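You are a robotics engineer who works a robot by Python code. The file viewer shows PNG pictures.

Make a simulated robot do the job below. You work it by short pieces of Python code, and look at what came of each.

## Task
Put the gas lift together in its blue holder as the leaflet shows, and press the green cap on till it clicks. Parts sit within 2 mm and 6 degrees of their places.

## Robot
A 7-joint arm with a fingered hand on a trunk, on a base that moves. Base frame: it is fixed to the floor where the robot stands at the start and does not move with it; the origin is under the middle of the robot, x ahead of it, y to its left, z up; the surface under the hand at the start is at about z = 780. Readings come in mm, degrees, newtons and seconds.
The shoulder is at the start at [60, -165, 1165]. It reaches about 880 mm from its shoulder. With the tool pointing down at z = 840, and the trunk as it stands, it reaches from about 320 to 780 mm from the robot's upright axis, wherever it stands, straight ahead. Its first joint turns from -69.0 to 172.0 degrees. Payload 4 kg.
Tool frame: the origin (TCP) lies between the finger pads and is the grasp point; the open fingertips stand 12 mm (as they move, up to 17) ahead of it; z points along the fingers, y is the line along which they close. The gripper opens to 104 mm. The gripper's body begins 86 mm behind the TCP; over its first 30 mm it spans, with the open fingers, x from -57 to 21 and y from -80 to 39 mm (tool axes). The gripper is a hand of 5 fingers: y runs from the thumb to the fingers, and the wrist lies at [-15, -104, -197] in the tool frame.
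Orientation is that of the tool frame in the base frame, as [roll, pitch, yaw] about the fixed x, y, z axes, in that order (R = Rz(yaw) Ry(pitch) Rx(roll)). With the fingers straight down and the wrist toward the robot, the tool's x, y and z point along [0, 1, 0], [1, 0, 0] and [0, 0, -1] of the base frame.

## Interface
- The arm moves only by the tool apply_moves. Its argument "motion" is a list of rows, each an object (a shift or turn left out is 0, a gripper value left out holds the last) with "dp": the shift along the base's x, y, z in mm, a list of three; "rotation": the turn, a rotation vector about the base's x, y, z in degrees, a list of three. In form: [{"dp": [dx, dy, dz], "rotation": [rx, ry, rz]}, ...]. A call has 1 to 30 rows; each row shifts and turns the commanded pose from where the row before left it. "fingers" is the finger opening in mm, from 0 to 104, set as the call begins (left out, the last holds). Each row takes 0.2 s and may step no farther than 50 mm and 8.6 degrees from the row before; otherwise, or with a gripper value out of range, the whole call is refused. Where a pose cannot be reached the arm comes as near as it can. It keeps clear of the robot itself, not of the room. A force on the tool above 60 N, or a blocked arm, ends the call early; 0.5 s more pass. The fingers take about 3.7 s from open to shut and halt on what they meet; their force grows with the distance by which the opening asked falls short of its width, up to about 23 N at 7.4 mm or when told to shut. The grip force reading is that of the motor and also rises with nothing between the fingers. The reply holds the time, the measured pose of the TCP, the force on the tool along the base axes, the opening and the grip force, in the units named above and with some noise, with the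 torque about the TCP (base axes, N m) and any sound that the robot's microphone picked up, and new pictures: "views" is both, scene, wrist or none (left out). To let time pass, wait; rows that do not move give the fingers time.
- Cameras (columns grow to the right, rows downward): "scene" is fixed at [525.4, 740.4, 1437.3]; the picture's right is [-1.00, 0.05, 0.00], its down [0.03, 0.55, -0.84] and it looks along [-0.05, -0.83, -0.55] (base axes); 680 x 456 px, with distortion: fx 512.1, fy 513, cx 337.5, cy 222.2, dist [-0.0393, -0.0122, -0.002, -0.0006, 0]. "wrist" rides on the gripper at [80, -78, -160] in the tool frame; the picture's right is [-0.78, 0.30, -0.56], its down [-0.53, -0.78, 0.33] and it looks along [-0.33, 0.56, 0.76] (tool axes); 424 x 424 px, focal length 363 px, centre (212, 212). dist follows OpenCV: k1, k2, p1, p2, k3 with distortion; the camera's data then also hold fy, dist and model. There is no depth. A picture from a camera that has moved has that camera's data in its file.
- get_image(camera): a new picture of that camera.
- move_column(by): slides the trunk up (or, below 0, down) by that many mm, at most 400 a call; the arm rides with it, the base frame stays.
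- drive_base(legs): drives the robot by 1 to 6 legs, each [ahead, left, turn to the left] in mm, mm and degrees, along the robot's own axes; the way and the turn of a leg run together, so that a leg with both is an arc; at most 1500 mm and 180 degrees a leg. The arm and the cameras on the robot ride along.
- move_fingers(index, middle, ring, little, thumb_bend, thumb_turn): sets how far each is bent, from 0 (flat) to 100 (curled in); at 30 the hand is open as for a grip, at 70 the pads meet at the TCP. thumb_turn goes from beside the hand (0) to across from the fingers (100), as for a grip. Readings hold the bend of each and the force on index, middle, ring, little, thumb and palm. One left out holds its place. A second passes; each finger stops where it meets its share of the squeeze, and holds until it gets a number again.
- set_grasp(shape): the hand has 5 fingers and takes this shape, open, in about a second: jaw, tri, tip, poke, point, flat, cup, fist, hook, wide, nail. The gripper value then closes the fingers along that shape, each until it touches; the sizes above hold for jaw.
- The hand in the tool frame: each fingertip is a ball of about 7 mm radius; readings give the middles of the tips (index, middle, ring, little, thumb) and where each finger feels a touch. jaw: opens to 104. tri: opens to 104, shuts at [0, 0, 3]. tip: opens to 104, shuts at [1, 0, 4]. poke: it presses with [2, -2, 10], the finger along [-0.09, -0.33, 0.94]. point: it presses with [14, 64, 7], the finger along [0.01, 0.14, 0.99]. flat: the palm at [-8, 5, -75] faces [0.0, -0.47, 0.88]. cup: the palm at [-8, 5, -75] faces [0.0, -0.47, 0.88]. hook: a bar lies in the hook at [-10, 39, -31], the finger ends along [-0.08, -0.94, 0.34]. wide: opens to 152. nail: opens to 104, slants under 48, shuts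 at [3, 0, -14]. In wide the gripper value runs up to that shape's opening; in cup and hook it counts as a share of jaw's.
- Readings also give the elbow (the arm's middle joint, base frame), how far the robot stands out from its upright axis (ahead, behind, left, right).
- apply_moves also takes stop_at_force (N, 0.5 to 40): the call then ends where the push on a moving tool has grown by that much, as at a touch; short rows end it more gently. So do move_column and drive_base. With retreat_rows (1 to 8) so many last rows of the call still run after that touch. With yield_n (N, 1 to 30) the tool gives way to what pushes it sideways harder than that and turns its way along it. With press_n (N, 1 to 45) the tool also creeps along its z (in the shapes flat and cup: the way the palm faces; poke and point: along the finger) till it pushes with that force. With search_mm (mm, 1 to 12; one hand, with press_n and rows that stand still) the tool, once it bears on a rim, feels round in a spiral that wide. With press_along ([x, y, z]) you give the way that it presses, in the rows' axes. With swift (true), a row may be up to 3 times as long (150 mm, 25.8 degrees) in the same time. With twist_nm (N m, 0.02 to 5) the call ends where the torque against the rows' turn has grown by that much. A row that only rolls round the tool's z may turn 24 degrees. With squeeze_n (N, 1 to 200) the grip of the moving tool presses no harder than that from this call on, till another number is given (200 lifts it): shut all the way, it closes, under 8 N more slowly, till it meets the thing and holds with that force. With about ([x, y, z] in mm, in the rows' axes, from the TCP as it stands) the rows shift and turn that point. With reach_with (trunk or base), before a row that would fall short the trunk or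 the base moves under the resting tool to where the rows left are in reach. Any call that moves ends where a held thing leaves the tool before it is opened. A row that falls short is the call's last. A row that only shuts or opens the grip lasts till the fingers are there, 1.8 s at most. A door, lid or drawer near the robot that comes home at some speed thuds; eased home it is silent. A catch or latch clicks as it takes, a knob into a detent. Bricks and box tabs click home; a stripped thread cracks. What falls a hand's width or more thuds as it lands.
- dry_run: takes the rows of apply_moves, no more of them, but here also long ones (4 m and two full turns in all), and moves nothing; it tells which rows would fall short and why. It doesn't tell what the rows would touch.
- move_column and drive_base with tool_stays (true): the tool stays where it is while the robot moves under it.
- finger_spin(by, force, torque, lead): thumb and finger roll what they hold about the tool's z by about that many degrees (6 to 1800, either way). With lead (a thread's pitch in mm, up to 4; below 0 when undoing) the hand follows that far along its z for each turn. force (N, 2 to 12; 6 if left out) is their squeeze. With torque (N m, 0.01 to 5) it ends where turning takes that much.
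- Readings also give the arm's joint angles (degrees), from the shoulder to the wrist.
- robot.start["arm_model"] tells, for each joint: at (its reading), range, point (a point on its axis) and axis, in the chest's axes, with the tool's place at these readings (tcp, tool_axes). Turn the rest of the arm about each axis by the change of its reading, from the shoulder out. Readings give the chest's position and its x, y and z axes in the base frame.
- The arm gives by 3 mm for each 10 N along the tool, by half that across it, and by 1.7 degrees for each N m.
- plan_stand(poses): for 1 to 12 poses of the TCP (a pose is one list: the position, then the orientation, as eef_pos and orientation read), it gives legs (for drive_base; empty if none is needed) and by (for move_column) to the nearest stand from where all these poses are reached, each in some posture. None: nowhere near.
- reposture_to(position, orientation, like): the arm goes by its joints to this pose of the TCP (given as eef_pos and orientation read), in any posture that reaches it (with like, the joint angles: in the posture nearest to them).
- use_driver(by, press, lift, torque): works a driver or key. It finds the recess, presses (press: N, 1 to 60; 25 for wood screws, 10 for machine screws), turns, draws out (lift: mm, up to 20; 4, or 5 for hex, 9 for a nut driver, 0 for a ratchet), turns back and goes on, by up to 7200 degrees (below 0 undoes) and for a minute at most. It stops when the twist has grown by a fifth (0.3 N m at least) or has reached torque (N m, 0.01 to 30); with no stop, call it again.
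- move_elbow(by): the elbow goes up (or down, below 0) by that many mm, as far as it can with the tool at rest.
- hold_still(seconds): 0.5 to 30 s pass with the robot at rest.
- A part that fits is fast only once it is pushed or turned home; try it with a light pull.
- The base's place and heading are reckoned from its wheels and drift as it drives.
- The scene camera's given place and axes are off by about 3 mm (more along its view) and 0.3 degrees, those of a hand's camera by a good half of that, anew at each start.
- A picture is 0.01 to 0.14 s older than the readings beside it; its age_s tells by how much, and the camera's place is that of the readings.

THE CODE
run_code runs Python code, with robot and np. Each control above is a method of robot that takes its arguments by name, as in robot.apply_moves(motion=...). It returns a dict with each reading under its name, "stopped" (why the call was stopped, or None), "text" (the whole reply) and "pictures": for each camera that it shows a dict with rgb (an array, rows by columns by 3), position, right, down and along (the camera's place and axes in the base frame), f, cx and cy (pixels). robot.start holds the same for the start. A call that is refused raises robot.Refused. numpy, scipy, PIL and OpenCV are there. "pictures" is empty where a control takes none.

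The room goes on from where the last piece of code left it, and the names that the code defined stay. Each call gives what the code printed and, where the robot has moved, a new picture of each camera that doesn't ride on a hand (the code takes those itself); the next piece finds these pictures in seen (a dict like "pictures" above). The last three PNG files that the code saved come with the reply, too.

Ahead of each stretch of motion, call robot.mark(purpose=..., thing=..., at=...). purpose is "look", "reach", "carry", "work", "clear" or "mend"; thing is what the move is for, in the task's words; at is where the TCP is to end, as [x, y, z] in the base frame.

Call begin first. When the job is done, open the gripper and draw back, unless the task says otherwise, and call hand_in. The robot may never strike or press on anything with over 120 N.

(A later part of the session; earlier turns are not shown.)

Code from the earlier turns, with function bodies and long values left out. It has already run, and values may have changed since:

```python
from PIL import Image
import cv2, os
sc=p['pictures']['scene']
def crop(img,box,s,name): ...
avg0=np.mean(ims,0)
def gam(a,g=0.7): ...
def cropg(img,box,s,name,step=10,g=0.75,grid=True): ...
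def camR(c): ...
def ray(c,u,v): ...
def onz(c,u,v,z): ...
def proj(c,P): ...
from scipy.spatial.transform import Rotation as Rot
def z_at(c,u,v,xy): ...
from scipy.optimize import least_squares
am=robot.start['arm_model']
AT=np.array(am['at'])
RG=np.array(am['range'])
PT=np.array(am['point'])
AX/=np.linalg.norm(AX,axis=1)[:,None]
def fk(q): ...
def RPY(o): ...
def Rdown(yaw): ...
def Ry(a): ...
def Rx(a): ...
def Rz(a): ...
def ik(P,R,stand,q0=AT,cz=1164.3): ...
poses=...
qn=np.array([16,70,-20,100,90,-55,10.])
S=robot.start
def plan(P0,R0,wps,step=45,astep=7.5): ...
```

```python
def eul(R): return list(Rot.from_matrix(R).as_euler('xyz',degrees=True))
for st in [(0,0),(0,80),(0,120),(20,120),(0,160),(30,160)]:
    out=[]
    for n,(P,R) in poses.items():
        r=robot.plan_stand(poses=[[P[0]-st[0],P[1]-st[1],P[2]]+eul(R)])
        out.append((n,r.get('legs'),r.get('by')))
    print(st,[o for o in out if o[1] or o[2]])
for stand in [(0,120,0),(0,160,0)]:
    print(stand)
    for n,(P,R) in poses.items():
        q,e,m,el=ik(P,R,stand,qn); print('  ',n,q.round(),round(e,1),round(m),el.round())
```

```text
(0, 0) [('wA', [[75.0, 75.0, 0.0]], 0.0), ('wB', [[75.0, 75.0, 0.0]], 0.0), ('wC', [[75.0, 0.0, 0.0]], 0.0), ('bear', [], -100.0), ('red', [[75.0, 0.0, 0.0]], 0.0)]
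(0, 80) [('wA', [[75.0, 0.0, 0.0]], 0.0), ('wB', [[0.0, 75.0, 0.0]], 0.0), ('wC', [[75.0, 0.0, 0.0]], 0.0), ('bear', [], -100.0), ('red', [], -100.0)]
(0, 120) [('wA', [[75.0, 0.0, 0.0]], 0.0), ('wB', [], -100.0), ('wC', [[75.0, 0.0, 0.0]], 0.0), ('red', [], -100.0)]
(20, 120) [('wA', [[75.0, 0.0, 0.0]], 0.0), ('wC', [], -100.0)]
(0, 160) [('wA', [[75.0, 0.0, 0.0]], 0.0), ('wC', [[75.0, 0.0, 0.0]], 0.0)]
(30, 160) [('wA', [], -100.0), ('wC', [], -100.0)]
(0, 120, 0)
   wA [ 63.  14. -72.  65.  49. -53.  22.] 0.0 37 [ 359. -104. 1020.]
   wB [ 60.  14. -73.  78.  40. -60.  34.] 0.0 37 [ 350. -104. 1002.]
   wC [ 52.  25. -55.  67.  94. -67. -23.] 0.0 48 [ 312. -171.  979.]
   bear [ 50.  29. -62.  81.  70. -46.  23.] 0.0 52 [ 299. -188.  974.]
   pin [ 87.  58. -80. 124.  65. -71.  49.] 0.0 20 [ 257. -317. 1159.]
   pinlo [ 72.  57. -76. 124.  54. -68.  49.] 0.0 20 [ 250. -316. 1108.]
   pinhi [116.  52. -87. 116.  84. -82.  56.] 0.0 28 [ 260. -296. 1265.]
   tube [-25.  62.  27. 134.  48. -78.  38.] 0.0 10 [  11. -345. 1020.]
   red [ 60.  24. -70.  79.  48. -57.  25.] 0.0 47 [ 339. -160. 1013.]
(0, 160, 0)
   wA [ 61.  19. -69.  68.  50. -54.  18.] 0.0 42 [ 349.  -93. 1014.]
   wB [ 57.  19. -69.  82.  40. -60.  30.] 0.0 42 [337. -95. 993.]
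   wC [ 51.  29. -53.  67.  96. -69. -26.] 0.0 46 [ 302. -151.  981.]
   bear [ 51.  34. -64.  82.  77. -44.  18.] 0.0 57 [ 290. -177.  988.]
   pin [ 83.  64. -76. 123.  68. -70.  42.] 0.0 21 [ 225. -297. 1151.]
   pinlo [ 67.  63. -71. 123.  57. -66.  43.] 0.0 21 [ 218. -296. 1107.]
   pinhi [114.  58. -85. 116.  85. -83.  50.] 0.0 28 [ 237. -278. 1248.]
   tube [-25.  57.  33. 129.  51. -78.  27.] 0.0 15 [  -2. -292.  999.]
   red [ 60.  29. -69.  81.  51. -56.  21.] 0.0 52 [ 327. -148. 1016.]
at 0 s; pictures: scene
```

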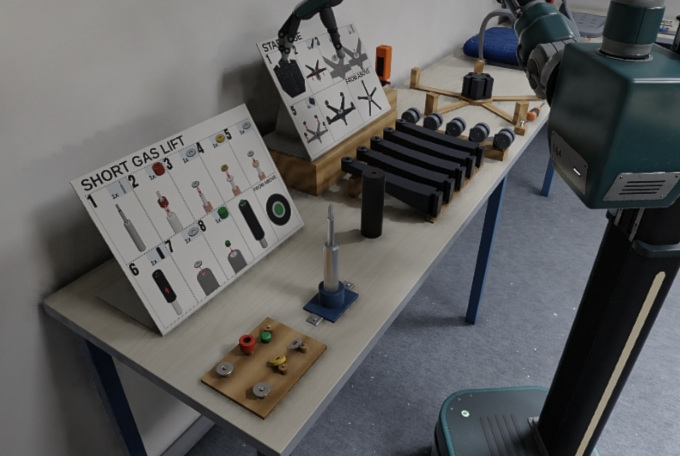

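```python
def segdist(a,b,c,d):
    t=np.linspace(0,1,30)[:,None];A=a+(b-a)*t;B=c+(d-c)*t
    return np.linalg.norm(A[:,None]-B[None],axis=2).min()
PIN0=np.array([498,15,800.]);PIN1=np.array([498,15,998.])
def clear(P,R,el):
    wr=np.array(P)+R@np.array([-15,-104,-197.])
    return segdist(wr,np.array(el),PIN0,PIN1)
poses=dict(red=([641,141,815],Rdown(70)),wA=([675,183,803],Rdown(70)),wB=([614,227,803],Rdown(70)),cap=([613,113,795],Rdown(70)),wC=([564,131,796],Rdown(-22)),wC2=([564,131,796],Rdown(-22)@Ry(-25)),bear=([591,166,798],Rdown(112)),pin=([498,15,1000],Rdown(70)),pinlo=([498,15,930],Rdown(70)),pinhi=([498,15,1150],Rdown(60)),tube=([397,-216,910],Rdown(45)))
print((Rdown(-22)@Ry(-25))[:,2])
for stand,cz in [((150,450,-36),1164),((170,500,-36),1164),((200,480,-36),1164),((200,480,-36),1264),((180,480,-25),1264),((220,460,-30),1300)]:
    print(stand,cz)
    for n,(P,R) in poses.items():
        q,e,m,el=ik(P,R,stand,np.array([50,50,-50,100,60,-60,30.]),cz); print('  ',n,q.round(),round(e,1),round(m),el.round(),round(clear(P,R,el)))
```

```text
[-0.39  0.16 -0.91]
(150, 450, -36) 1164
   red [ 61.  26. -77.  95.  34. -68.  56.] 0.0 47 [ 250.   18. 1015.] 115
   wA [ 61.  17. -79.  88.  32. -69.  58.] 0.0 40 [ 290.   48. 1008.] 130
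   wB [ 60.  21. -84. 104.  27. -76.  69.] 0.0 39 [ 269.   36. 1003.] 167
   cap [ 55.  31. -73.  97.  32. -66.  52.] 0.0 47 [212.  10. 997.] 106
   wC [  85.    9. -113.   84.   71.  -99.  155.] 0.0 16 [ 353.   59. 1126.] 145
   wC2 [  84.   -2. -118.   57.   89. -106.  127.] 0.0 9 [ 391.  111. 1120.] 148
   bear [ 51.  33. -67.  98.  59. -57.  -1.] 0.0 46 [194.  12. 984.] 93
   pin [ 84.  60. -77. 116.  67. -70.  43.] 0.0 28 [  89.  -54. 1152.] 225
   pinlo [ 70.  59. -73. 116.  57. -66.  44.] 0.0 28 [  85.  -49. 1107.] 166
   pinhi [113.  54. -87. 109.  82. -82.  50.] 0.0 33 [ 108.  -43. 1252.] 364
   tube [ 51.  69. -49.  92.  59. -61.  31.] 0.0 52 [  13.  -34. 1089.] 273
(170, 500, -36) 1164
   red [ 57.  31. -71.  96.  36. -66.  48.] 0.0 48 [ 233.   56. 1006.] 127
   wA [ 58.  23. -74.  90.  33. -67.  51.] 0.0 46 [274.  80. 999.] 146
   wB [ 57.  29. -80. 106.  29. -73.  63.] 0.0 38 [ 247.   64. 1002.] 184
   cap [ 47.  34. -61.  97.  33. -66.  40.] 0.0 47 [196.  63. 974.] 114
   wC [  84.   17. -111.   87.   66.  -99.  151.] 0.0 16 [ 339.   77. 1122.] 155
   wC2 [  85.    5. -118.   61.   86. -104.  124.] 0.0 11 [ 390.  128. 1126.] 159
   bear [ 49.  38. -62.  97.  64. -57.  -9.] 0.0 47 [183.  51. 988.] 96
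   pin [ 80.  64. -73. 112.  70. -68.  33.] 0.0 32 [  79.   -1. 1145.] 225
   pinlo [ 66.  64. -68. 111.  61. -63.  33.] 0.0 33 [  75.    4. 1105.] 166
   pinhi [110.  59. -84. 105.  82. -82.  41.] 0.0 33 [ 102.    3. 1235.] 363
   tube [ 50.  67. -45.  81.  63. -60.  19.] 0.0 55 [  39.   16. 1084.] 273
(200, 480, -36) 1164
   red [ 57.  35. -75. 104.  34. -68.  54.] 0.0 40 [ 246.   25. 1014.] 117
   wA [ 58.  27. -77.  98.  31. -69.  57.] 0.0 46 [ 289.   49. 1003.] 130
   wB [ 56.  31. -82. 113.  26. -76.  67.] 0.0 31 [265.  40. 999.] 170
   cap [ 45.  38. -62. 105.  31. -68.  44.] 0.0 39 [202.  38. 974.] 110
   wC [  85.   19. -113.   95.   67. -100.  157.] 0.0 15 [ 362.   50. 1128.] 140
   wC2 [  88.    8. -121.   72.   90. -102.  132.] 0.0 13 [ 410.   94. 1142.] 146
   bear [ 45.  41. -61. 105.  61. -57.  -5.] 0.0 39 [188.  29. 984.] 94
   pin [ 79.  69. -72. 119.  70. -68.  36.] 0.0 25 [  81.  -17. 1146.] 225
   pinlo [ 64.  68. -66. 119.  60. -63.  37.] 0.0 25 [  76.  -12. 1110.] 166
   pinhi [112.  63. -83. 112.  84. -83.  44.] 0.0 32 [ 107.  -15. 1232.] 362
   tube [ 42.  73. -41.  89.  65. -58.  23.] 0.0 55 [  32.    5. 1095.] 273
(200, 480, -36) 1264
   red [ 40.  29. -64.  93.  22. -60.  46.] 0.0 51 [ 228.   76. 1035.] 133
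   wA [ 41.  21. -68.  87.  19. -61.  49.] 0.0 44 [ 268.  101. 1027.] 156
   wB [ 33.  25. -67. 102.  11. -68.  54.] 0.0 42 [ 221.  106. 1005.] 204
   cap [ 35.  33. -61.  93.  23. -56.  42.] 0.0 51 [ 196.   72. 1031.] 115
   wC [  62.   18.  -99.   84.   45. -102.  149.] 0.0 13 [ 334.   74. 1108.] 151
   wC2 [  71.    5. -113.   58.   74. -102.  127.] 0.0 13 [ 403.  119. 1145.] 159
   bear [ 36.  36. -61.  93.  57. -48. -13.] 0.0 51 [ 185.   61. 1040.] 97
   pin [ 57.  67. -64. 118.  56. -61.  37.] 0.0 26 [  75.   -8. 1193.] 225
   pinlo [ 42.  64. -57. 114.  47. -56.  36.] 0.0 30 [  74.    5. 1149.] 166
   pinhi [ 94.  67. -79. 119.  72. -76.  48.] 0.0 25 [  93.  -19. 1280.] 364
   tube [ 28.  66. -33.  84.  57. -50.  21.] 0.0 60 [  42.   19. 1141.] 273
(180, 480, -25) 1264
   red [ 37.  39. -60.  96.  22. -60.  51.] 0.0 48 [ 236.   55. 1051.] 128
   wA [ 38.  31. -62.  90.  19. -61.  53.] 0.0 54 [ 275.   84. 1035.] 149
   wB [ 31.  34. -63. 104.  11. -68.  60.] 0.0 40 [ 234.   84. 1019.] 195
   cap [ 34.  44. -60.  96.  23. -54.  51.] 0.0 48 [ 207.   43. 1057.] 111
   wC [  61.   29.  -96.   87.   47. -102.  152.] 0.0 13 [ 345.   63. 1114.] 145
   wC2 [  72.   17. -113.   62.   77. -100.  131.] 0.0 15 [ 414.  106. 1155.] 157
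   bear [ 34.  47. -61.  96.  57. -42.  -6.] 0.0 48 [ 196.   33. 1069.] 94
   pin [ 43.  80. -52. 121.  57. -56.  41.] 0.0 23 [  77.  -17. 1222.] 225
   pinlo [ 29.  76. -47. 117.  47. -51.  43.] 0.0 27 [  81.  -11. 1186.] 166
   pinhi [ 88.  80. -72. 122.  71. -78.  48.] 0.0 22 [  97.  -24. 1269.] 364
   tube [ 10.  82. -29.  86.  64. -37.  32.] 0.0 58 [  47.   -6. 1215.] 273
(220, 460, -30) 1300
   red [ 32.  35. -63.  97.  16. -58.  53.] 0.0 47 [ 239.   53. 1063.] 128
   wA [ 34.  27. -66.  91.  12. -60.  55.] 0.0 50 [ 278.   80. 1049.] 148
   wB [ 26.  30. -66. 104.   4. -66.  60.] 0.0 40 [ 234.   86. 1033.] 195
   cap [ 29.  40. -63.  96.  16. -52.  52.] 0.0 48 [ 210.   43. 1069.] 111
   wC [  49.   25.  -88.   87.   34. -106.  149.] 0.0 9 [ 335.   63. 1094.] 143
   wC2 [  67.   13. -112.   64.   72. -100.  134.] 0.0 15 [ 426.   89. 1161.] 152
   bear [ 30.  43. -62.  97.  51. -40.  -6.] 0.0 47 [ 199.   33. 1080.] 94
   pin [ 37.  77. -52. 125.  49. -55.  44.] 0.0 19 [  81.  -25. 1238.] 225
   pinlo [ 25.  72. -50. 119.  39. -49.  45.] 0.0 25 [  85.  -16. 1199.] 166
   pinhi [ 80.  79. -70. 129.  67. -75.  52.] 0.0 15 [  95.  -35. 1295.] 364
   tube [ 18.  81. -43.  89.  58. -33.  36.] 0.0 55 [  54.  -15. 1241.] 273
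at 0 s; pictures: none, as the robot has not moved
```

```python
robot.mark(purpose='reach',thing='red buffer (stand facing the parts)',at=[375,-110,1143])
r=robot.drive_base(legs=[[10,519,-36]])
print(r['text'])
LOG=[]
def snap(cam='wrist',n=6):
    ps=[robot.get_image(camera=cam)['pictures'][cam] for i in range(n)]
    c=dict(ps[-1]);c['rgb']=np.mean([p['rgb'].astype(float) for p in ps],0)
    for k in ('position','right','down','along'): c[k]=np.mean([p[k] for p in ps],0)
    return c
w1=snap();LOG.append(('drive',r,w1))
cropg(w1['rgb'],(0,0,424,424),2.4,'a.png',step=20);
```

```text
time: 3.1
eef_pos: [372.0, -107.6, 1141.6]
orientation: [-179.9, -0.1, 54.3]
force: [0.7, -0.4, -0.7]
moment: [-0.02, -0.02, 0.01]
finger_gap: 103.5
finger_force: 0.1
shape: jaw
bend: [30.0, 30.0, 30.0, 30.0, 30.0, 97.0]
finger forces: [0.1, 0.0, 0.1, 0.0, 0.0, 0.0]
fingertips: [[5.8, 57.6, 2.8], [-10.9, 58.7, 4.0], [-28.1, 59.8, 1.0], [-42.8, 57.3, -18.7], [-0.2, -59.1, 1.8]]
joint angles: [-10.8, 115.9, 22.2, 103.3, 102.0, -59.2, 25.5]
elbow: [-26.3, 35.8, 1313.2]
trunk travel left (down, up): [-660.0, 250.0]
robot x, y, heading: [161.0, 483.4, -35.6]
stands out: [593.0, 240.0, 240.0, 549.0]
chest position: [158.3, 477.8, 1165.5]
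chest axes: [[0.8132, -0.582, -0.0015], [0.582, 0.8132, 0.0045], [-0.0014, -0.0045, 1.0]]
at 3 s; pictures: scene, a.png
```

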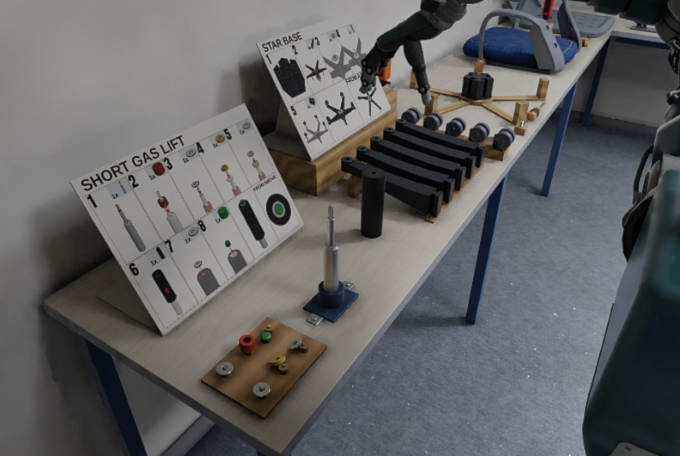

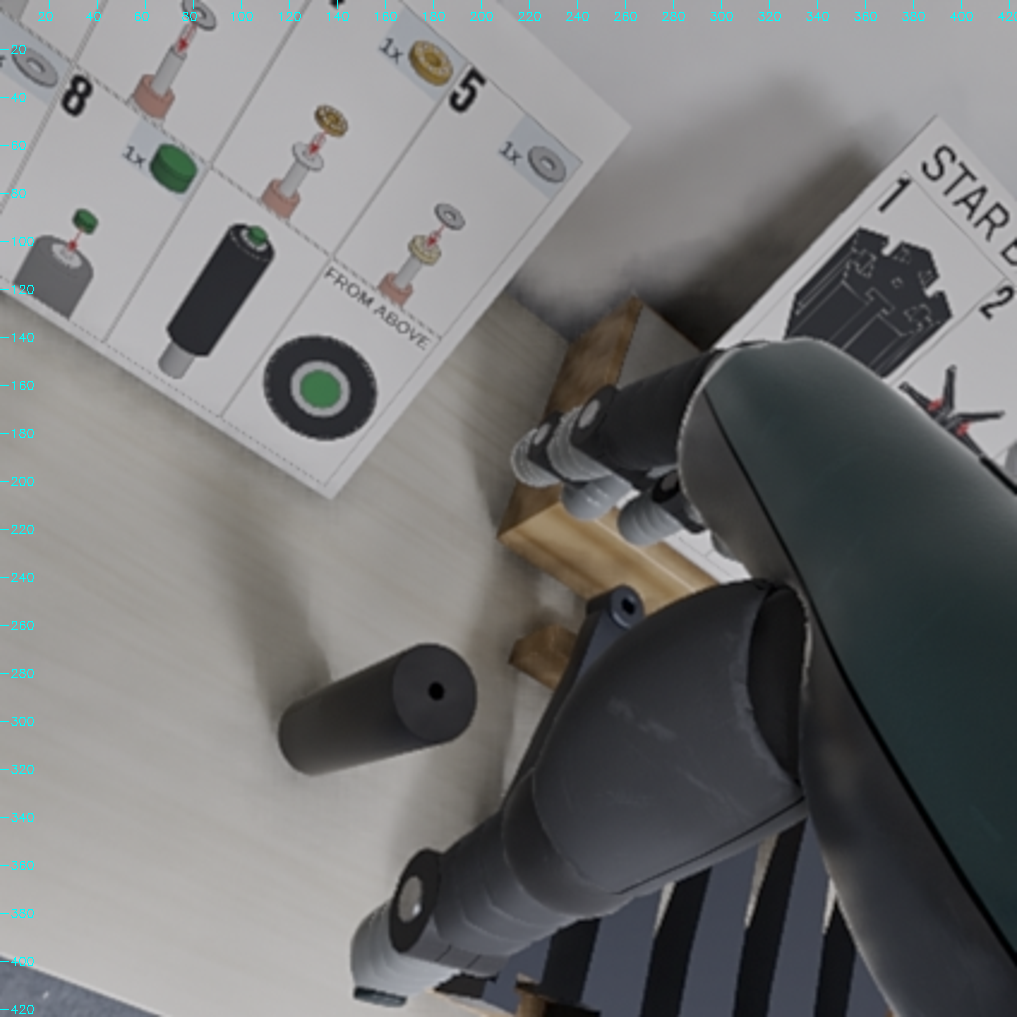

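```python
cur=r
def fkw(q,rd=None):
    rd=rd or cur
    C=np.array(rd['chest axes']).T;c=np.array(rd['chest position'])
    a,B,pts=fk(q);return c+C@a,C@B,[c+C@p for p in pts]
print(fkw(cur['joint angles'])[0])
stand=(158,478,-35.6)
T1=([520,100,1050],Rdown(62))
print(robot.dry_run(motion=plan(cur['eef_pos'],RPY(cur['orientation']),[T1,([641,141,830],Rdown(65))]))['text'])
q1,e,m,el=ik(T1[0],T1[1],stand,np.array([80,50,-80,100,60,-60,30.]));print(q1,e,m,el)
q0=np.array(cur['joint angles'])
for t in np.linspace(0,1,11):
    a,B,pts=fkw(q0+(q1-q0)*t);print(a.round(),B[:,2],pts[3].round())
# wrist camera in the tool frame
Rt=RPY(cur['orientation']);CW_p=Rt.T@(w1['position']-np.array(cur['eef_pos']));CW_R=camR(w1)@Rt
print(CW_p,CW_R)
def wcam(P,R):
    M=CW_R@R.T;return dict(position=np.array(P)+R@CW_p,right=M[0],down=M[1],along=M[2],f=362.8,cx=212,cy=212)
print(proj(wcam(*T1),[[498,15,997],[498,15,820],[564,131,797],[591,166,800],[641,141,820],[614,227,800]]))
```

```text
[ 373.07 -103.58 1144.4 ]
would fall short: row 11, 12, 13 (row 11: joint 1, 2 at its end (1 is at the shoulder); short by 33.0 mm and 0.0 degrees; another posture of the arm reaches the last pose; with reach_with the robot looks for a place from which the rows are in reach)
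fingertips at the last pose, as now bent (base frame): [[697.0, 124.0, 829.0], [691.0, 109.0, 828.0], [683.0, 93.0, 832.0], [675.0, 80.0, 851.0], [588.0, 168.0, 830.0]]
[101.37  51.98 -87.99 120.16  69.11 -78.01  63.16] 0.015072308061221298 23.840371289333532 [ 142.24  -22.49 1211.2 ]
[ 373. -104. 1144.] [ 0.  0. -1.] [ -26.   40. 1314.]
[ 334. -120. 1124.] [ 0.04  0.06 -1.  ] [ -59.   43. 1282.]
[ 315. -122. 1097.] [ 0.09  0.13 -0.99] [ -77.   42. 1245.]
[ 317. -112. 1067.] [ 0.13  0.2  -0.97] [ -81.   36. 1206.]
[ 338.  -92. 1042.] [ 0.16  0.27 -0.95] [ -71.   26. 1171.]
[ 371.  -64. 1026.] [ 0.16  0.32 -0.93] [ -48.   13. 1144.]
[ 409.  -29. 1019.] [ 0.15  0.34 -0.93] [ -14.   -1. 1129.]
[ 447.    9. 1021.] [ 0.11  0.32 -0.94] [  26.  -14. 1128.]
[ 479.   46. 1028.] [ 0.07  0.26 -0.96] [  68.  -24. 1142.]
[ 503.   78. 1038.] [ 0.03  0.16 -0.99] [ 108.  -27. 1170.]
[ 519.  100. 1050.] [ 0.  0. -1.] [ 143.  -23. 1210.]
[  79.73  -77.19 -160.03] [[-0.78  0.3  -0.56]
 [-0.53 -0.78  0.33]
 [-0.33  0.56  0.76]]
[[263.73 323.77]
 [158.68 339.49]
 [ 45.57 284.39]
 [ 10.35 257.3 ]
 [ 43.54 207.51]
 [-60.83 230.99]]
at 3 s; pictures: scene
```

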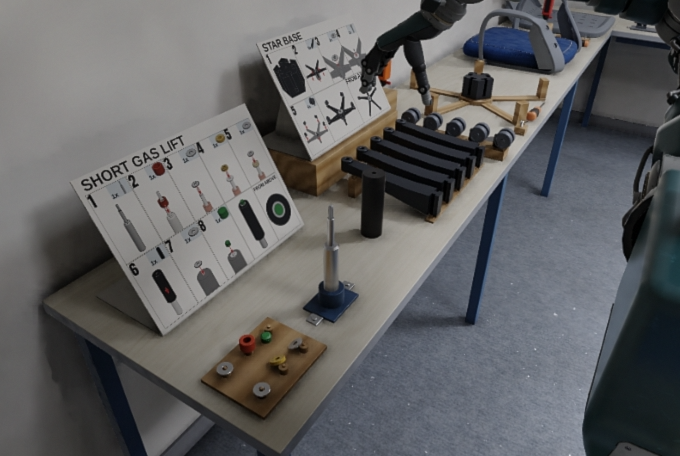

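```python
for T1 in [([500,50,1110],Rdown(62)),([510,70,1120],Rdown(62))]:
    q1,e,m,el=ik(T1[0],T1[1],stand,np.array([80,50,-80,100,60,-60,30.]));print(q1,e,m,el)
    print([fkw(q0+(q1-q0)*t)[0].round() for t in np.linspace(0,1,9)])
    print(proj(wcam(*T1),[[498,15,997],[498,15,820],[564,131,797],[591,166,800],[641,141,820]]))
```

```text
[107.24  57.19 -85.19 114.04  78.28 -79.77  50.86] 0.010365379014839079 29.959285901965316 [ 107.26  -21.24 1227.32]
[array([ 373., -104., 1144.]), array([ 327., -123., 1130.]), array([ 309., -124., 1103.]), array([ 321., -110., 1078.]), array([ 355.,  -84., 1062.]), array([ 400.,  -50., 1059.]), array([ 443.,  -11., 1069.]), array([ 477.,   25., 1087.]), array([ 498.,   50., 1110.])]
[[165.49 309.47]
 [ 97.16 328.76]
 [-12.84 276.35]
 [-47.73 250.7 ]
 [-14.35 204.16]]
[110.03  54.01 -86.7  114.02  79.28 -80.58  54.07] 0.010599353465913407 29.98088399617997 [ 123.01  -18.19 1241.16]
[array([ 373., -104., 1144.]), array([ 327., -123., 1129.]), array([ 312., -122., 1102.]), array([ 328., -105., 1077.]), array([ 366.,  -76., 1063.]), array([ 413.,  -37., 1064.]), array([ 457.,    5., 1077.]), array([ 490.,   44., 1096.]), array([ 508.,   70., 1120.])]
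[[181.73 321.97]
 [110.85 336.83]
 [  5.66 286.8 ]
 [-27.34 262.43]
 [  4.08 217.15]]
at 3 s; pictures: none, as the robot has not moved
```

```python
robot.mark(purpose='reach',thing='red buffer',at=[510,70,1120])
r=robot.set_grasp(shape='tip');print(r['text'])
r=robot.reposture_to(position=T1[0],orientation=eul(T1[1]),like=list(q1));print(r['text']);cur=r
w2=snap();s2=snap('scene');LOG.append(('w2',r,w2,s2))
cropg(w2['rgb'],(0,0,424,424),2.4,'a.png',step=20);
```

```text
time: 4.0
eef_pos: [373.4, -106.3, 1143.8]
orientation: [-179.9, -0.1, 54.4]
force: [0.9, -0.3, 0.1]
moment: [0.0, -0.02, -0.04]
finger_gap: 103.1
finger_force: 0.1
shape: tip
bend: [31.0, 92.0, 93.0, 92.0, 30.0, 97.0]
finger forces: [0.0, 0.1, 0.0, 0.0, 0.0, 0.1]
fingertips: [[1.4, 57.5, 3.0], [-8.9, -3.2, -45.7], [-25.0, -7.3, -52.6], [-36.2, -8.7, -55.7], [-0.2, -59.1, 1.8]]
joint angles: [-10.8, 116.1, 22.3, 103.4, 102.0, -59.2, 25.6]
elbow: [-24.1, 41.2, 1315.3]
trunk travel left (down, up): [-660.0, 250.0]
robot x, y, heading: [161.2, 483.6, -35.6]
stands out: [584.0, 240.0, 240.0, 548.0]
chest position: [158.3, 477.6, 1165.8]
chest axes: [[0.8132, -0.582, -0.0016], [0.582, 0.8132, 0.0037], [-0.0009, -0.0039, 1.0]]
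time: 9.3
eef_pos: [510.1, 70.4, 1120.6]
orientation: [180.0, 0.0, 62.0]
force: [-0.2, -0.5, -0.4]
moment: [0.04, 0.0, 0.03]
finger_gap: 103.7
finger_force: 0.0
shape: tip
bend: [30.0, 93.0, 95.0, 96.0, 30.0, 97.0]
finger forces: [0.1, 0.0, 0.1, 0.1, 0.0, 0.0]
fingertips: [[1.0, 57.8, 1.9], [-9.7, -4.6, -46.2], [-24.2, -7.5, -55.9], [-37.3, -7.7, -61.8], [-0.4, -60.1, 2.0]]
joint angles: [107.8, 53.4, -83.5, 114.4, 78.2, -82.7, 54.4]
elbow: [128.5, -22.4, 1232.4]
trunk travel left (down, up): [-660.0, 250.0]
robot x, y, heading: [161.2, 483.6, -35.6]
stands out: [592.0, 240.0, 240.0, 498.0]
chest position: [160.1, 479.0, 1165.5]
chest axes: [[0.8132, -0.582, -0.0023], [0.582, 0.8132, 0.0028], [0.0003, -0.0036, 1.0]]
at 9 s; pictures: scene, a.png
```

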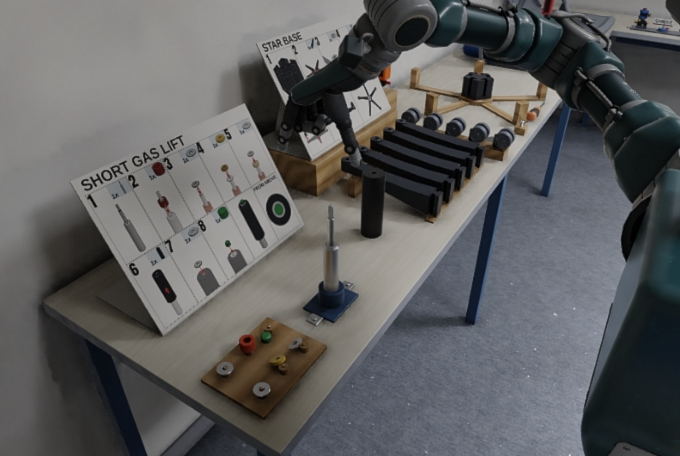

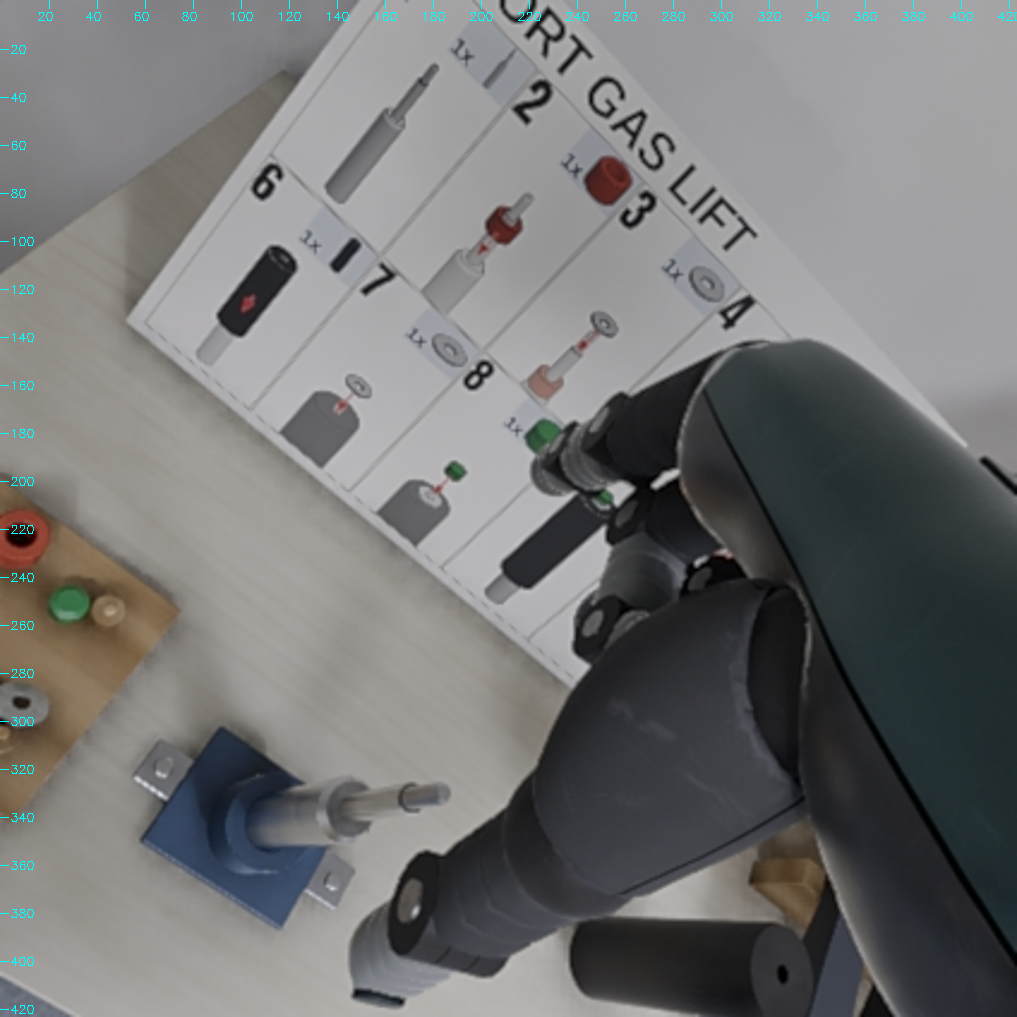

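```python
cmdP=np.array(T1[0],float);cmdR=T1[1]
def brief(r):
    print({k:r[k] for k in ('time','stopped','eef_pos','orientation','force','moment','finger_gap','finger_force','finger forces','joint angles','elbow') if k in r}, 'tips',r['fingertips'][0],r['fingertips'][4])
    known=('time','eef_pos','orientation','force','moment','finger_gap','finger_force','shape','bend','finger forces','fingertips','joint angles','elbow','trunk travel','robot x, y','stands out','chest')
    for l in r['text'].split('\n'):
        if not l.startswith(known): print('  >>',l)
def go(wps,step=45,astep=7.5,still=0,**kw):
    global cmdP,cmdR,cur
    rows=plan(cmdP,cmdR,wps,step,astep)+[dict(dp=[0,0,0])]*still
    r=robot.apply_moves(motion=rows,**kw);cur=r
    if r['stopped']: cmdP=np.array(r['eef_pos'],float);cmdR=RPY(r['orientation'])
    else: cmdP=np.array(wps[-1][0],float);cmdR=wps[-1][1]
    brief(r);return r
def dry(wps):
    print(robot.dry_run(motion=plan(cmdP,cmdR,wps))['text'])
pts=[[564,131,797],[591,166,800],[641,141,820],[614,227,800],[675,183,800],[613,113,800]]
for T in ([600,175,920],[610,185,900],[620,170,890]):
    print(proj(wcam(T,Rdown(65)),np.array(pts)+[-6,-3,0]).round().tolist())
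dry([([610,185,900],Rdown(65)),([635,138,820],Rdown(65))])
cropg(w2['rgb'],(50,290,200,390),7,'a.png');
```

```text
[[174.0, 364.0], [135.0, 330.0], [174.0, 264.0], [55.0, 298.0], [118.0, 225.0], [192.0, 303.0]]
[[198.0, 377.0], [158.0, 341.0], [198.0, 272.0], [76.0, 308.0], [138.0, 231.0], [215.0, 312.0]]
[[188.0, 394.0], [145.0, 356.0], [188.0, 281.0], [55.0, 322.0], [125.0, 237.0], [207.0, 323.0]]
every row is in reach
fingertips at the last pose, as now bent (base frame): [[688.0, 114.0, 818.0], [628.0, 132.0, 867.0], [618.0, 118.0, 875.0], [612.0, 108.0, 881.0], [581.0, 163.0, 818.0]]
at 9 s; pictures: scene, a.png
```

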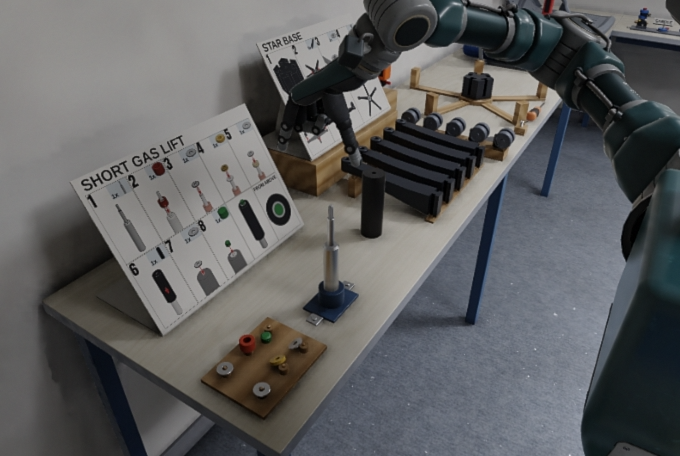

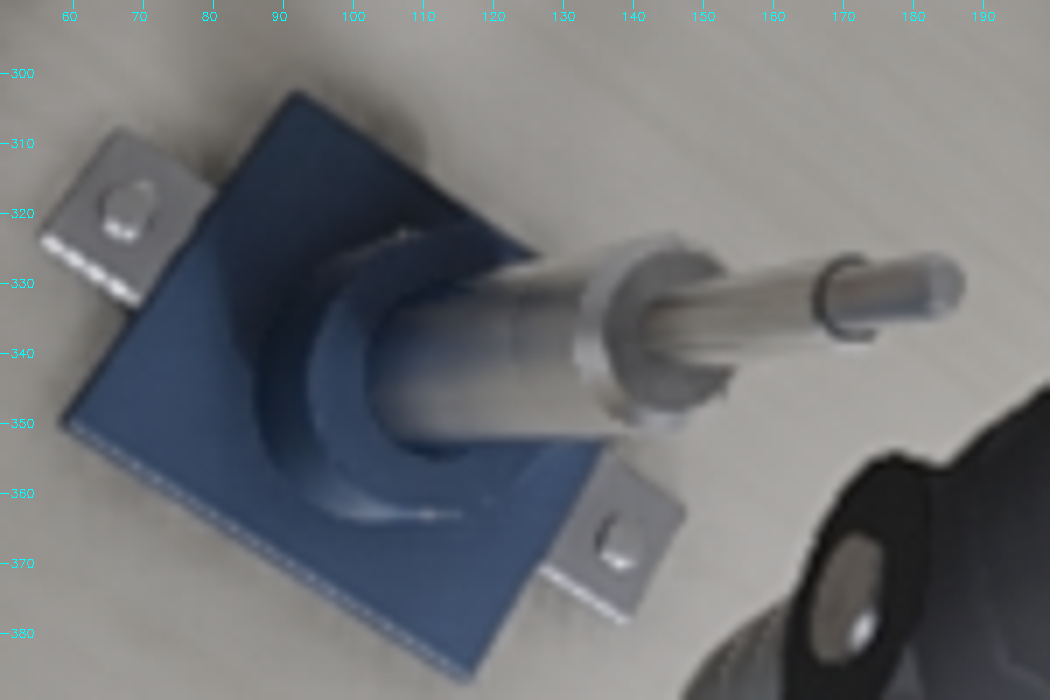

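```python
robot.mark(purpose='reach',thing='red buffer',at=[598,140,915])
r=go([([565,118,1020],Rdown(64)),([598,140,915],Rdown(65))],step=35,fingers=44)
w3=snap();s3=snap('scene');LOG.append(('w3',r,w3,s3))
cropg(w3['rgb'],(0,0,424,424),2.4,'a.png',step=20);
cropg(w3['rgb'],(0,180,240,400),5,'b.png');
```

```text
{'time': 11.5, 'stopped': None, 'eef_pos': [599.4, 141.3, 914.7], 'orientation': [180.0, 0.0, 65.2], 'force': [-0.6, -0.2, -0.2], 'moment': [0.0, -0.02, 0.01], 'finger_gap': 43.3, 'finger_force': 0.1, 'finger forces': [0.0, 0.0, 0.0, 0.0, 0.0, 0.1], 'joint angles': [87.2, 37.0, -96.0, 110.2, 50.0, -68.7, 71.6], 'elbow': [234.9, -6.2, 1151.8]} tips [0.0, 29.0, 3.6] [-0.8, -30.2, 3.5]
  >> joints allow a turn about the tool's z of: [120.0, -210.0]
at 12 s; pictures: scene, a.png, b.png
```

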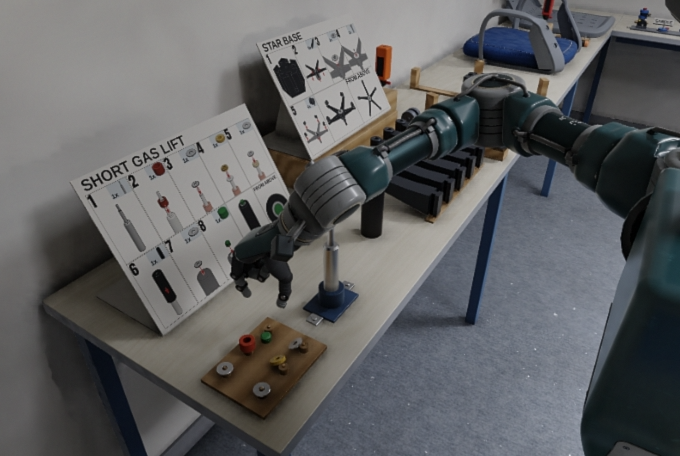

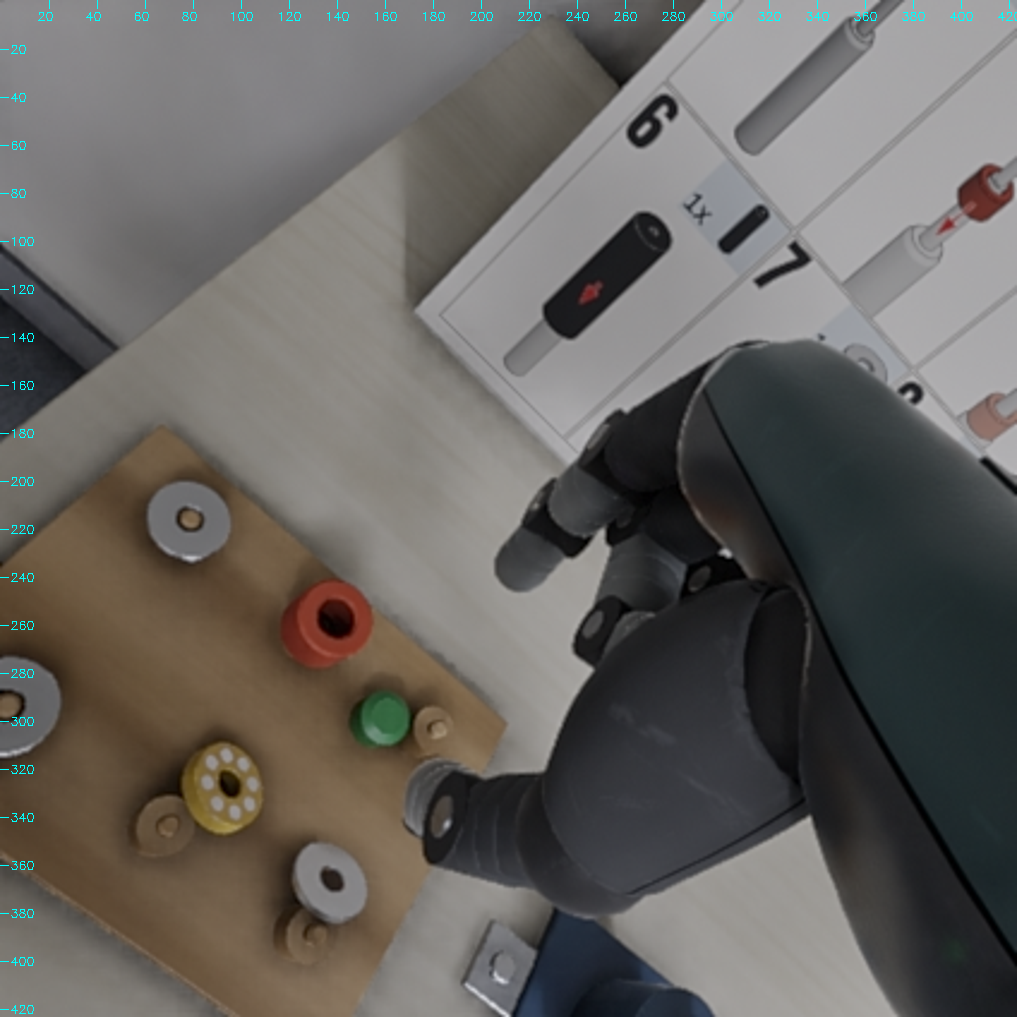

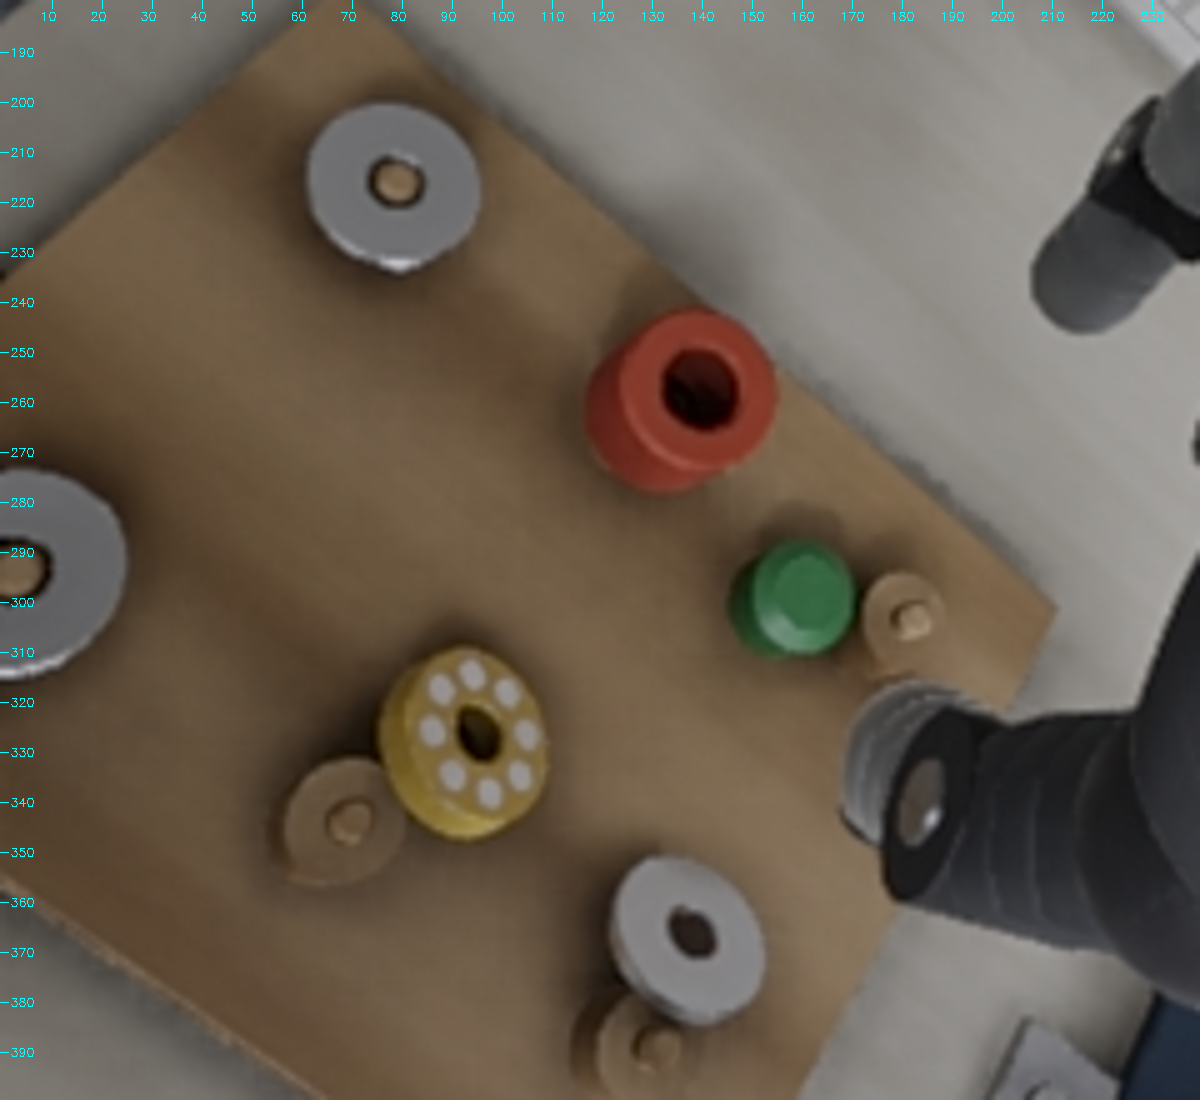

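```python
def tiles(items,name,hw=12,s=10,cols=5,g=0.7):
    T=[]
    for (img,u,v,lab) in items:
        a=gam(np.asarray(img,float),g)
        M=np.array([[1/s,0,u-hw+0.5/s],[0,1/s,v-hw+0.5/s]])
        t=cv2.warpAffine(a,M,(2*hw*s,2*hw*s),flags=cv2.INTER_CUBIC|cv2.WARP_INVERSE_MAP)
        cv2.drawMarker(t,(hw*s,hw*s),(255,0,255),cv2.MARKER_CROSS,10,1);cv2.putText(t,lab,(3,14),0,0.5,(0,255,255),1);T.append(t)
    while len(T)%cols:T.append(np.zeros_like(T[0]))
    Image.fromarray(np.vstack([np.hstack(T[i:i+cols]) for i in range(0,len(T),cols)])).save(name)
s0=dict(sc);s0['rgb']=avg0
V=dict(s=s0,w1=w1,w2=w2,w3=w3)
OBS={'s':dict(wA=(224.3,367.6),red=(246.5,339.3),cap=(265.7,334.3),b1=(267.2,316.2),b4=(200,379.8),bear=(277.3,357.7),wC=(294.8,342.8),wB=(261,388.6),sc1=(314.3,318.6),sc2=(347.8,284.8),h1=(302.4,307.2),h2=(333.5,321),h3=(358.3,294),tube=(373.5,172.4),tip=(330.3,204.6),L1=(163,335.3),L2=(304,224.3),L3=(244.7,102.8)),
'w3':dict(wA=(78.7,216.1),red=(139.3,257.3),cap=(160.7,297.1),b1=(210.9,300.9),bear=(95.3,326.1),wC=(137.9,365.9),wB=(2.5,293.5),b4=(67.4,176.2),L1=(172,129.5),sc1=(208.7,401.6)),
'w2':dict(h1=(92,302.4),h2=(59,349.5),h3=(116.5,387),sc1=(68,318.7),sc2=(138.3,366.2),tip=(184,330.2),b1=(74.5,253.5),cap=(29,251),red=(8.5,222),tube=(325.6,405.3),L1=(52.3,132.5),wC=(8.5,292.5)),
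'w1':dict(tube=(181.3,287.4),L2=(137.8,207.5),L3=(262.5,52.5))}
tiles([(V[c]['rgb'],*uv,c+n) for c in ('s',) for n,uv in OBS[c].items()],'a.png',hw=10,cols=6)
tiles([(V[c]['rgb'],*uv,c+n) for c in ('w1','w2','w3') for n,uv in OBS[c].items()],'b.png',hw=12,s=8,cols=6)
```

```text
at 12 s; pictures: a.png, b.png
```

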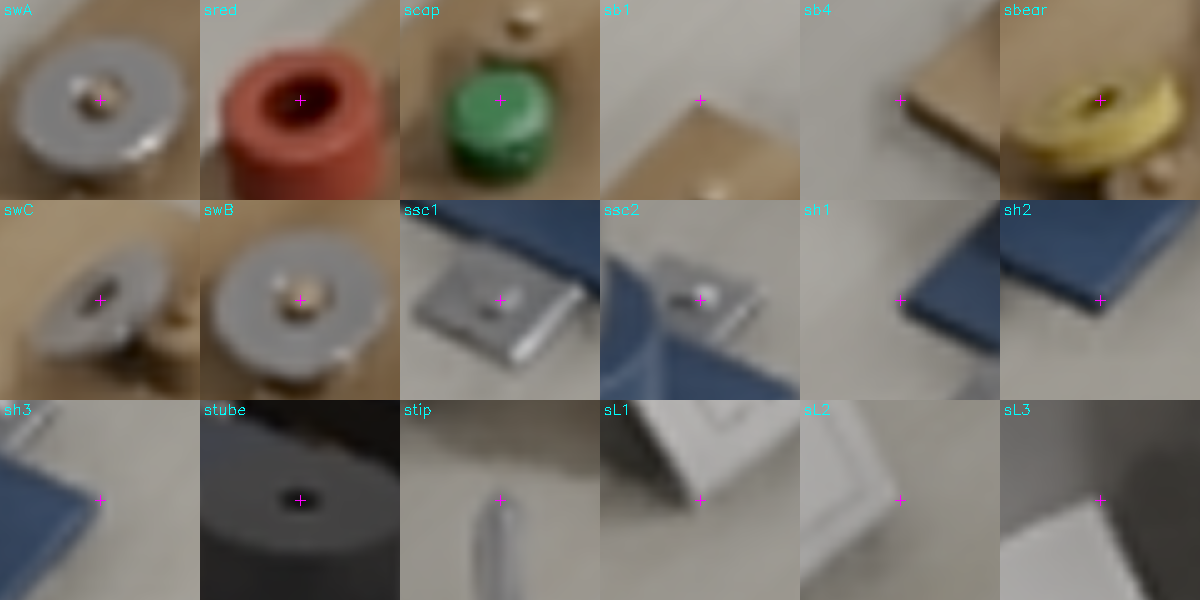

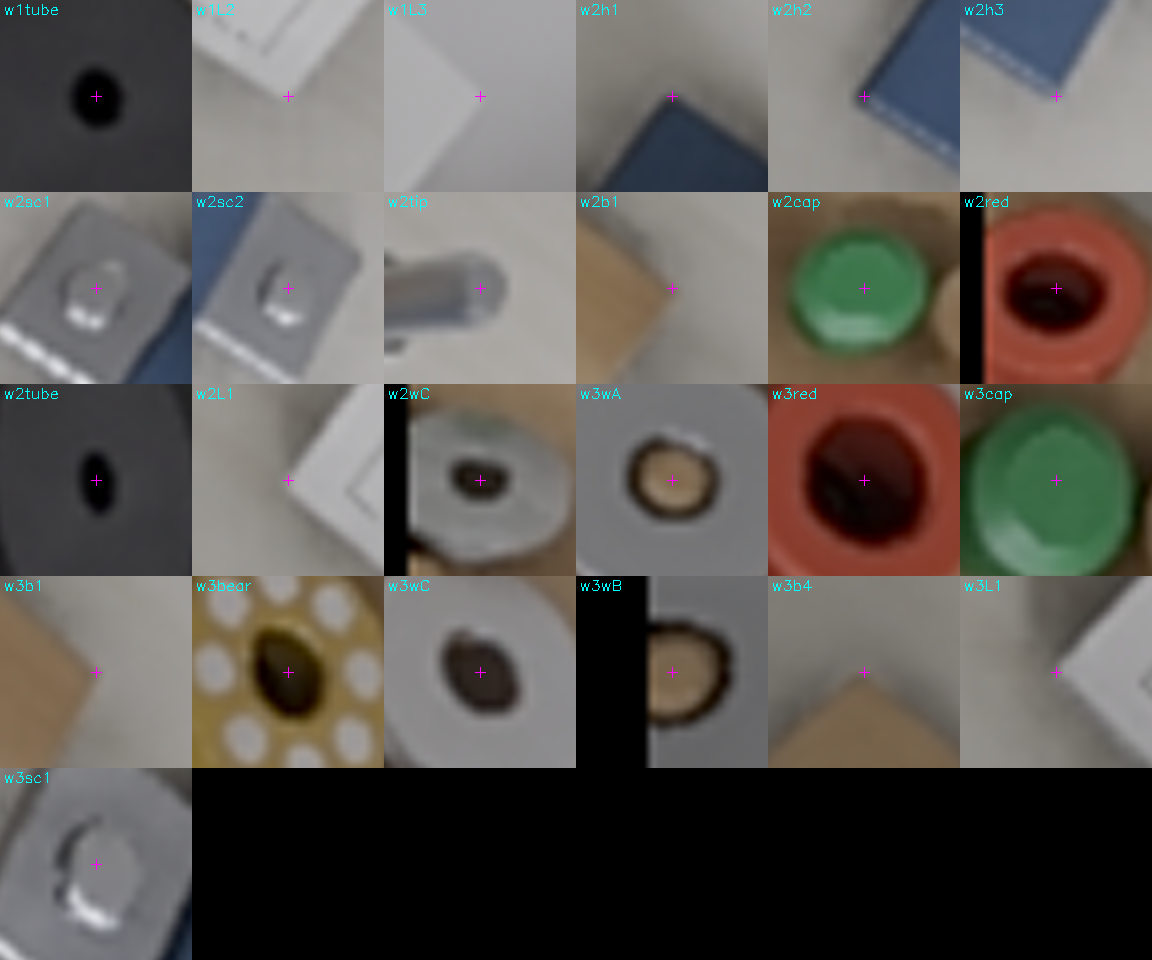

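```python
OBS['s'].update(L1=(162.5,336),tip=(330.3,205.0),wA=(224.3,367.4),wB=(261,388.5),h1=(302.2,307.4),b4=(200.2,379.6))
OBS['w2'].update(red=(8.4,222.5),cap=(28.8,250.3),tube=(325.7,405.7),L1=(52,132.5))
OBS['w3'].update(red=(139.5,257.3),wC=(138,366.1),sc1=(209.8,401.8),b4=(67.3,175.8),L1=(171.8,129.2))
def rv(v): return cv2.Rodrigues(np.radians(np.array(v,float)))[0]
def corrW(c,x,n=np.zeros(6)):
    M=camR(c);U,_,Vt=np.linalg.svd(M);M=U@Vt
    d=dict(c);M2=rv(x[3:6]+n[3:])@M;d['position']=c['position']+M.T@(x[:3]+n[:3]);d['right'],d['down'],d['along']=M2;d['cx']=211.5;d['cy']=211.5;return d
def corrS(c,x):
    M=camR(c);U,_,Vt=np.linalg.svd(M);M=U@Vt
    d=dict(c);Z=Rz(x[8]);o=np.array([160,480,0.])
    d['position']=Z@(c['position']+x[:3]-o)+o+np.array([x[6],x[7],0]);d['right'],d['down'],d['along']=rv(x[3:6])@M@Z.T;return d
def tri(obs):
    A=np.zeros((3,3));b=np.zeros(3)
    for c,uv in obs:
        r_=ray(c,*uv);Q=np.eye(3)-np.outer(r_,r_);A+=Q;b+=Q@c['position']
    return np.linalg.solve(A,b)
def bundle():
    global XW,XS,PTS,NZ
    names=sorted({n for c in OBS for n in OBS[c] if sum(n in OBS[k] for k in OBS)>1});wv=[c for c in OBS if c!='s']
    P0=np.array([tri([(V[c],OBS[c][n]) for c in OBS if n in OBS[c]]) for n in names])
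    def f(x,pr=False):
        xs=x[:9];xw=x[9:15];nz=x[15:15+6*len(wv)].reshape(-1,6);P=x[15+6*len(wv):].reshape(-1,3)
        res=[xs/np.array([3,4,3,.3,.3,.3,15,15,1.5]),xw/np.array([1.7,1.7,2.5,.18,.18,.18]),(nz/np.array([.4,.4,.4,.06,.06,.06])).ravel()]
        for c in OBS:
            cc=corrS(V[c],xs) if c=='s' else corrW(V[c],xw,nz[wv.index(c)])
            nn=[n for n in OBS[c] if n in names]
            e=proj(cc,[P[names.index(n)] for n in nn])-np.array([OBS[c][n] for n in nn])
            if pr: print(c,'rms',np.sqrt((e**2).mean()).round(2),[(n,x_) for n,x_ in zip(nn,e) if np.abs(x_).max()>0.6])
            res.append(e.ravel()/0.35)
        return np.concatenate(res)
    s=least_squares(f,np.r_[np.zeros(15+6*len(wv)),P0.ravel()],loss='soft_l1',f_scale=2,x_scale='jac',diff_step=None)
    f(s.x,True);XS=s.x[:9];XW=s.x[9:15];NZ=dict(zip(wv,s.x[15:15+6*len(wv)].reshape(-1,6)));PTS=dict(zip(names,s.x[15+6*len(wv):].reshape(-1,3)))
    print('XS',XS,'XW',XW);print(NZ)
    for n in PTS:print(n,PTS[n])
bundle()
```

```text
s rms 0.29 [('sc1', array([-0.47, -0.61])), ('sc2', array([-0.82,  0.  ]))]
w3 rms 0.19 []
w2 rms 0.18 []
w1 rms 0.06 []
XS [-0.23  0.19  0.16 -0.08  0.05 -0.12 -5.82  2.74 -0.05] XW [-0.13 -0.06 -0.08 -0.14  0.16 -0.22]
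{'w3': array([0.06, 0.27, 0.02, 0.03, 0.  , 0.  ]), 'w2': array([-0.15, -0.27,  0.03, -0.04,  0.03, -0.02]), 'w1': array([ 0.08, -0.  , -0.06, -0.  , -0.01,  0.  ])}
L1 [792.35  88.55 782.08]
L2 [ 543.48 -253.09  782.28]
L3 [ 661.74 -337.73 1046.22]
b1 [609.99  54.18 787.38]
b4 [710.   190.83 785.19]
bear [587.26 164.49 799.12]
cap [609.33 111.62 799.13]
h1 [546.06  28.83 782.15]
h2 [490.45  68.71 783.03]
h3 [438.44  -2.98 782.05]
red [637.08 137.66 815.58]
sc1 [525.84  58.96 783.08]
sc2 [458.66 -34.87 779.2 ]
tip [491.71  13.22 994.03]
tube [ 390.24 -216.79  931.83]
wA [669.48 182.75 801.45]
wB [608.34 226.72 801.01]
wC [558.39 129.29 794.93]
at 12 s; pictures: none, as the robot has not moved
```

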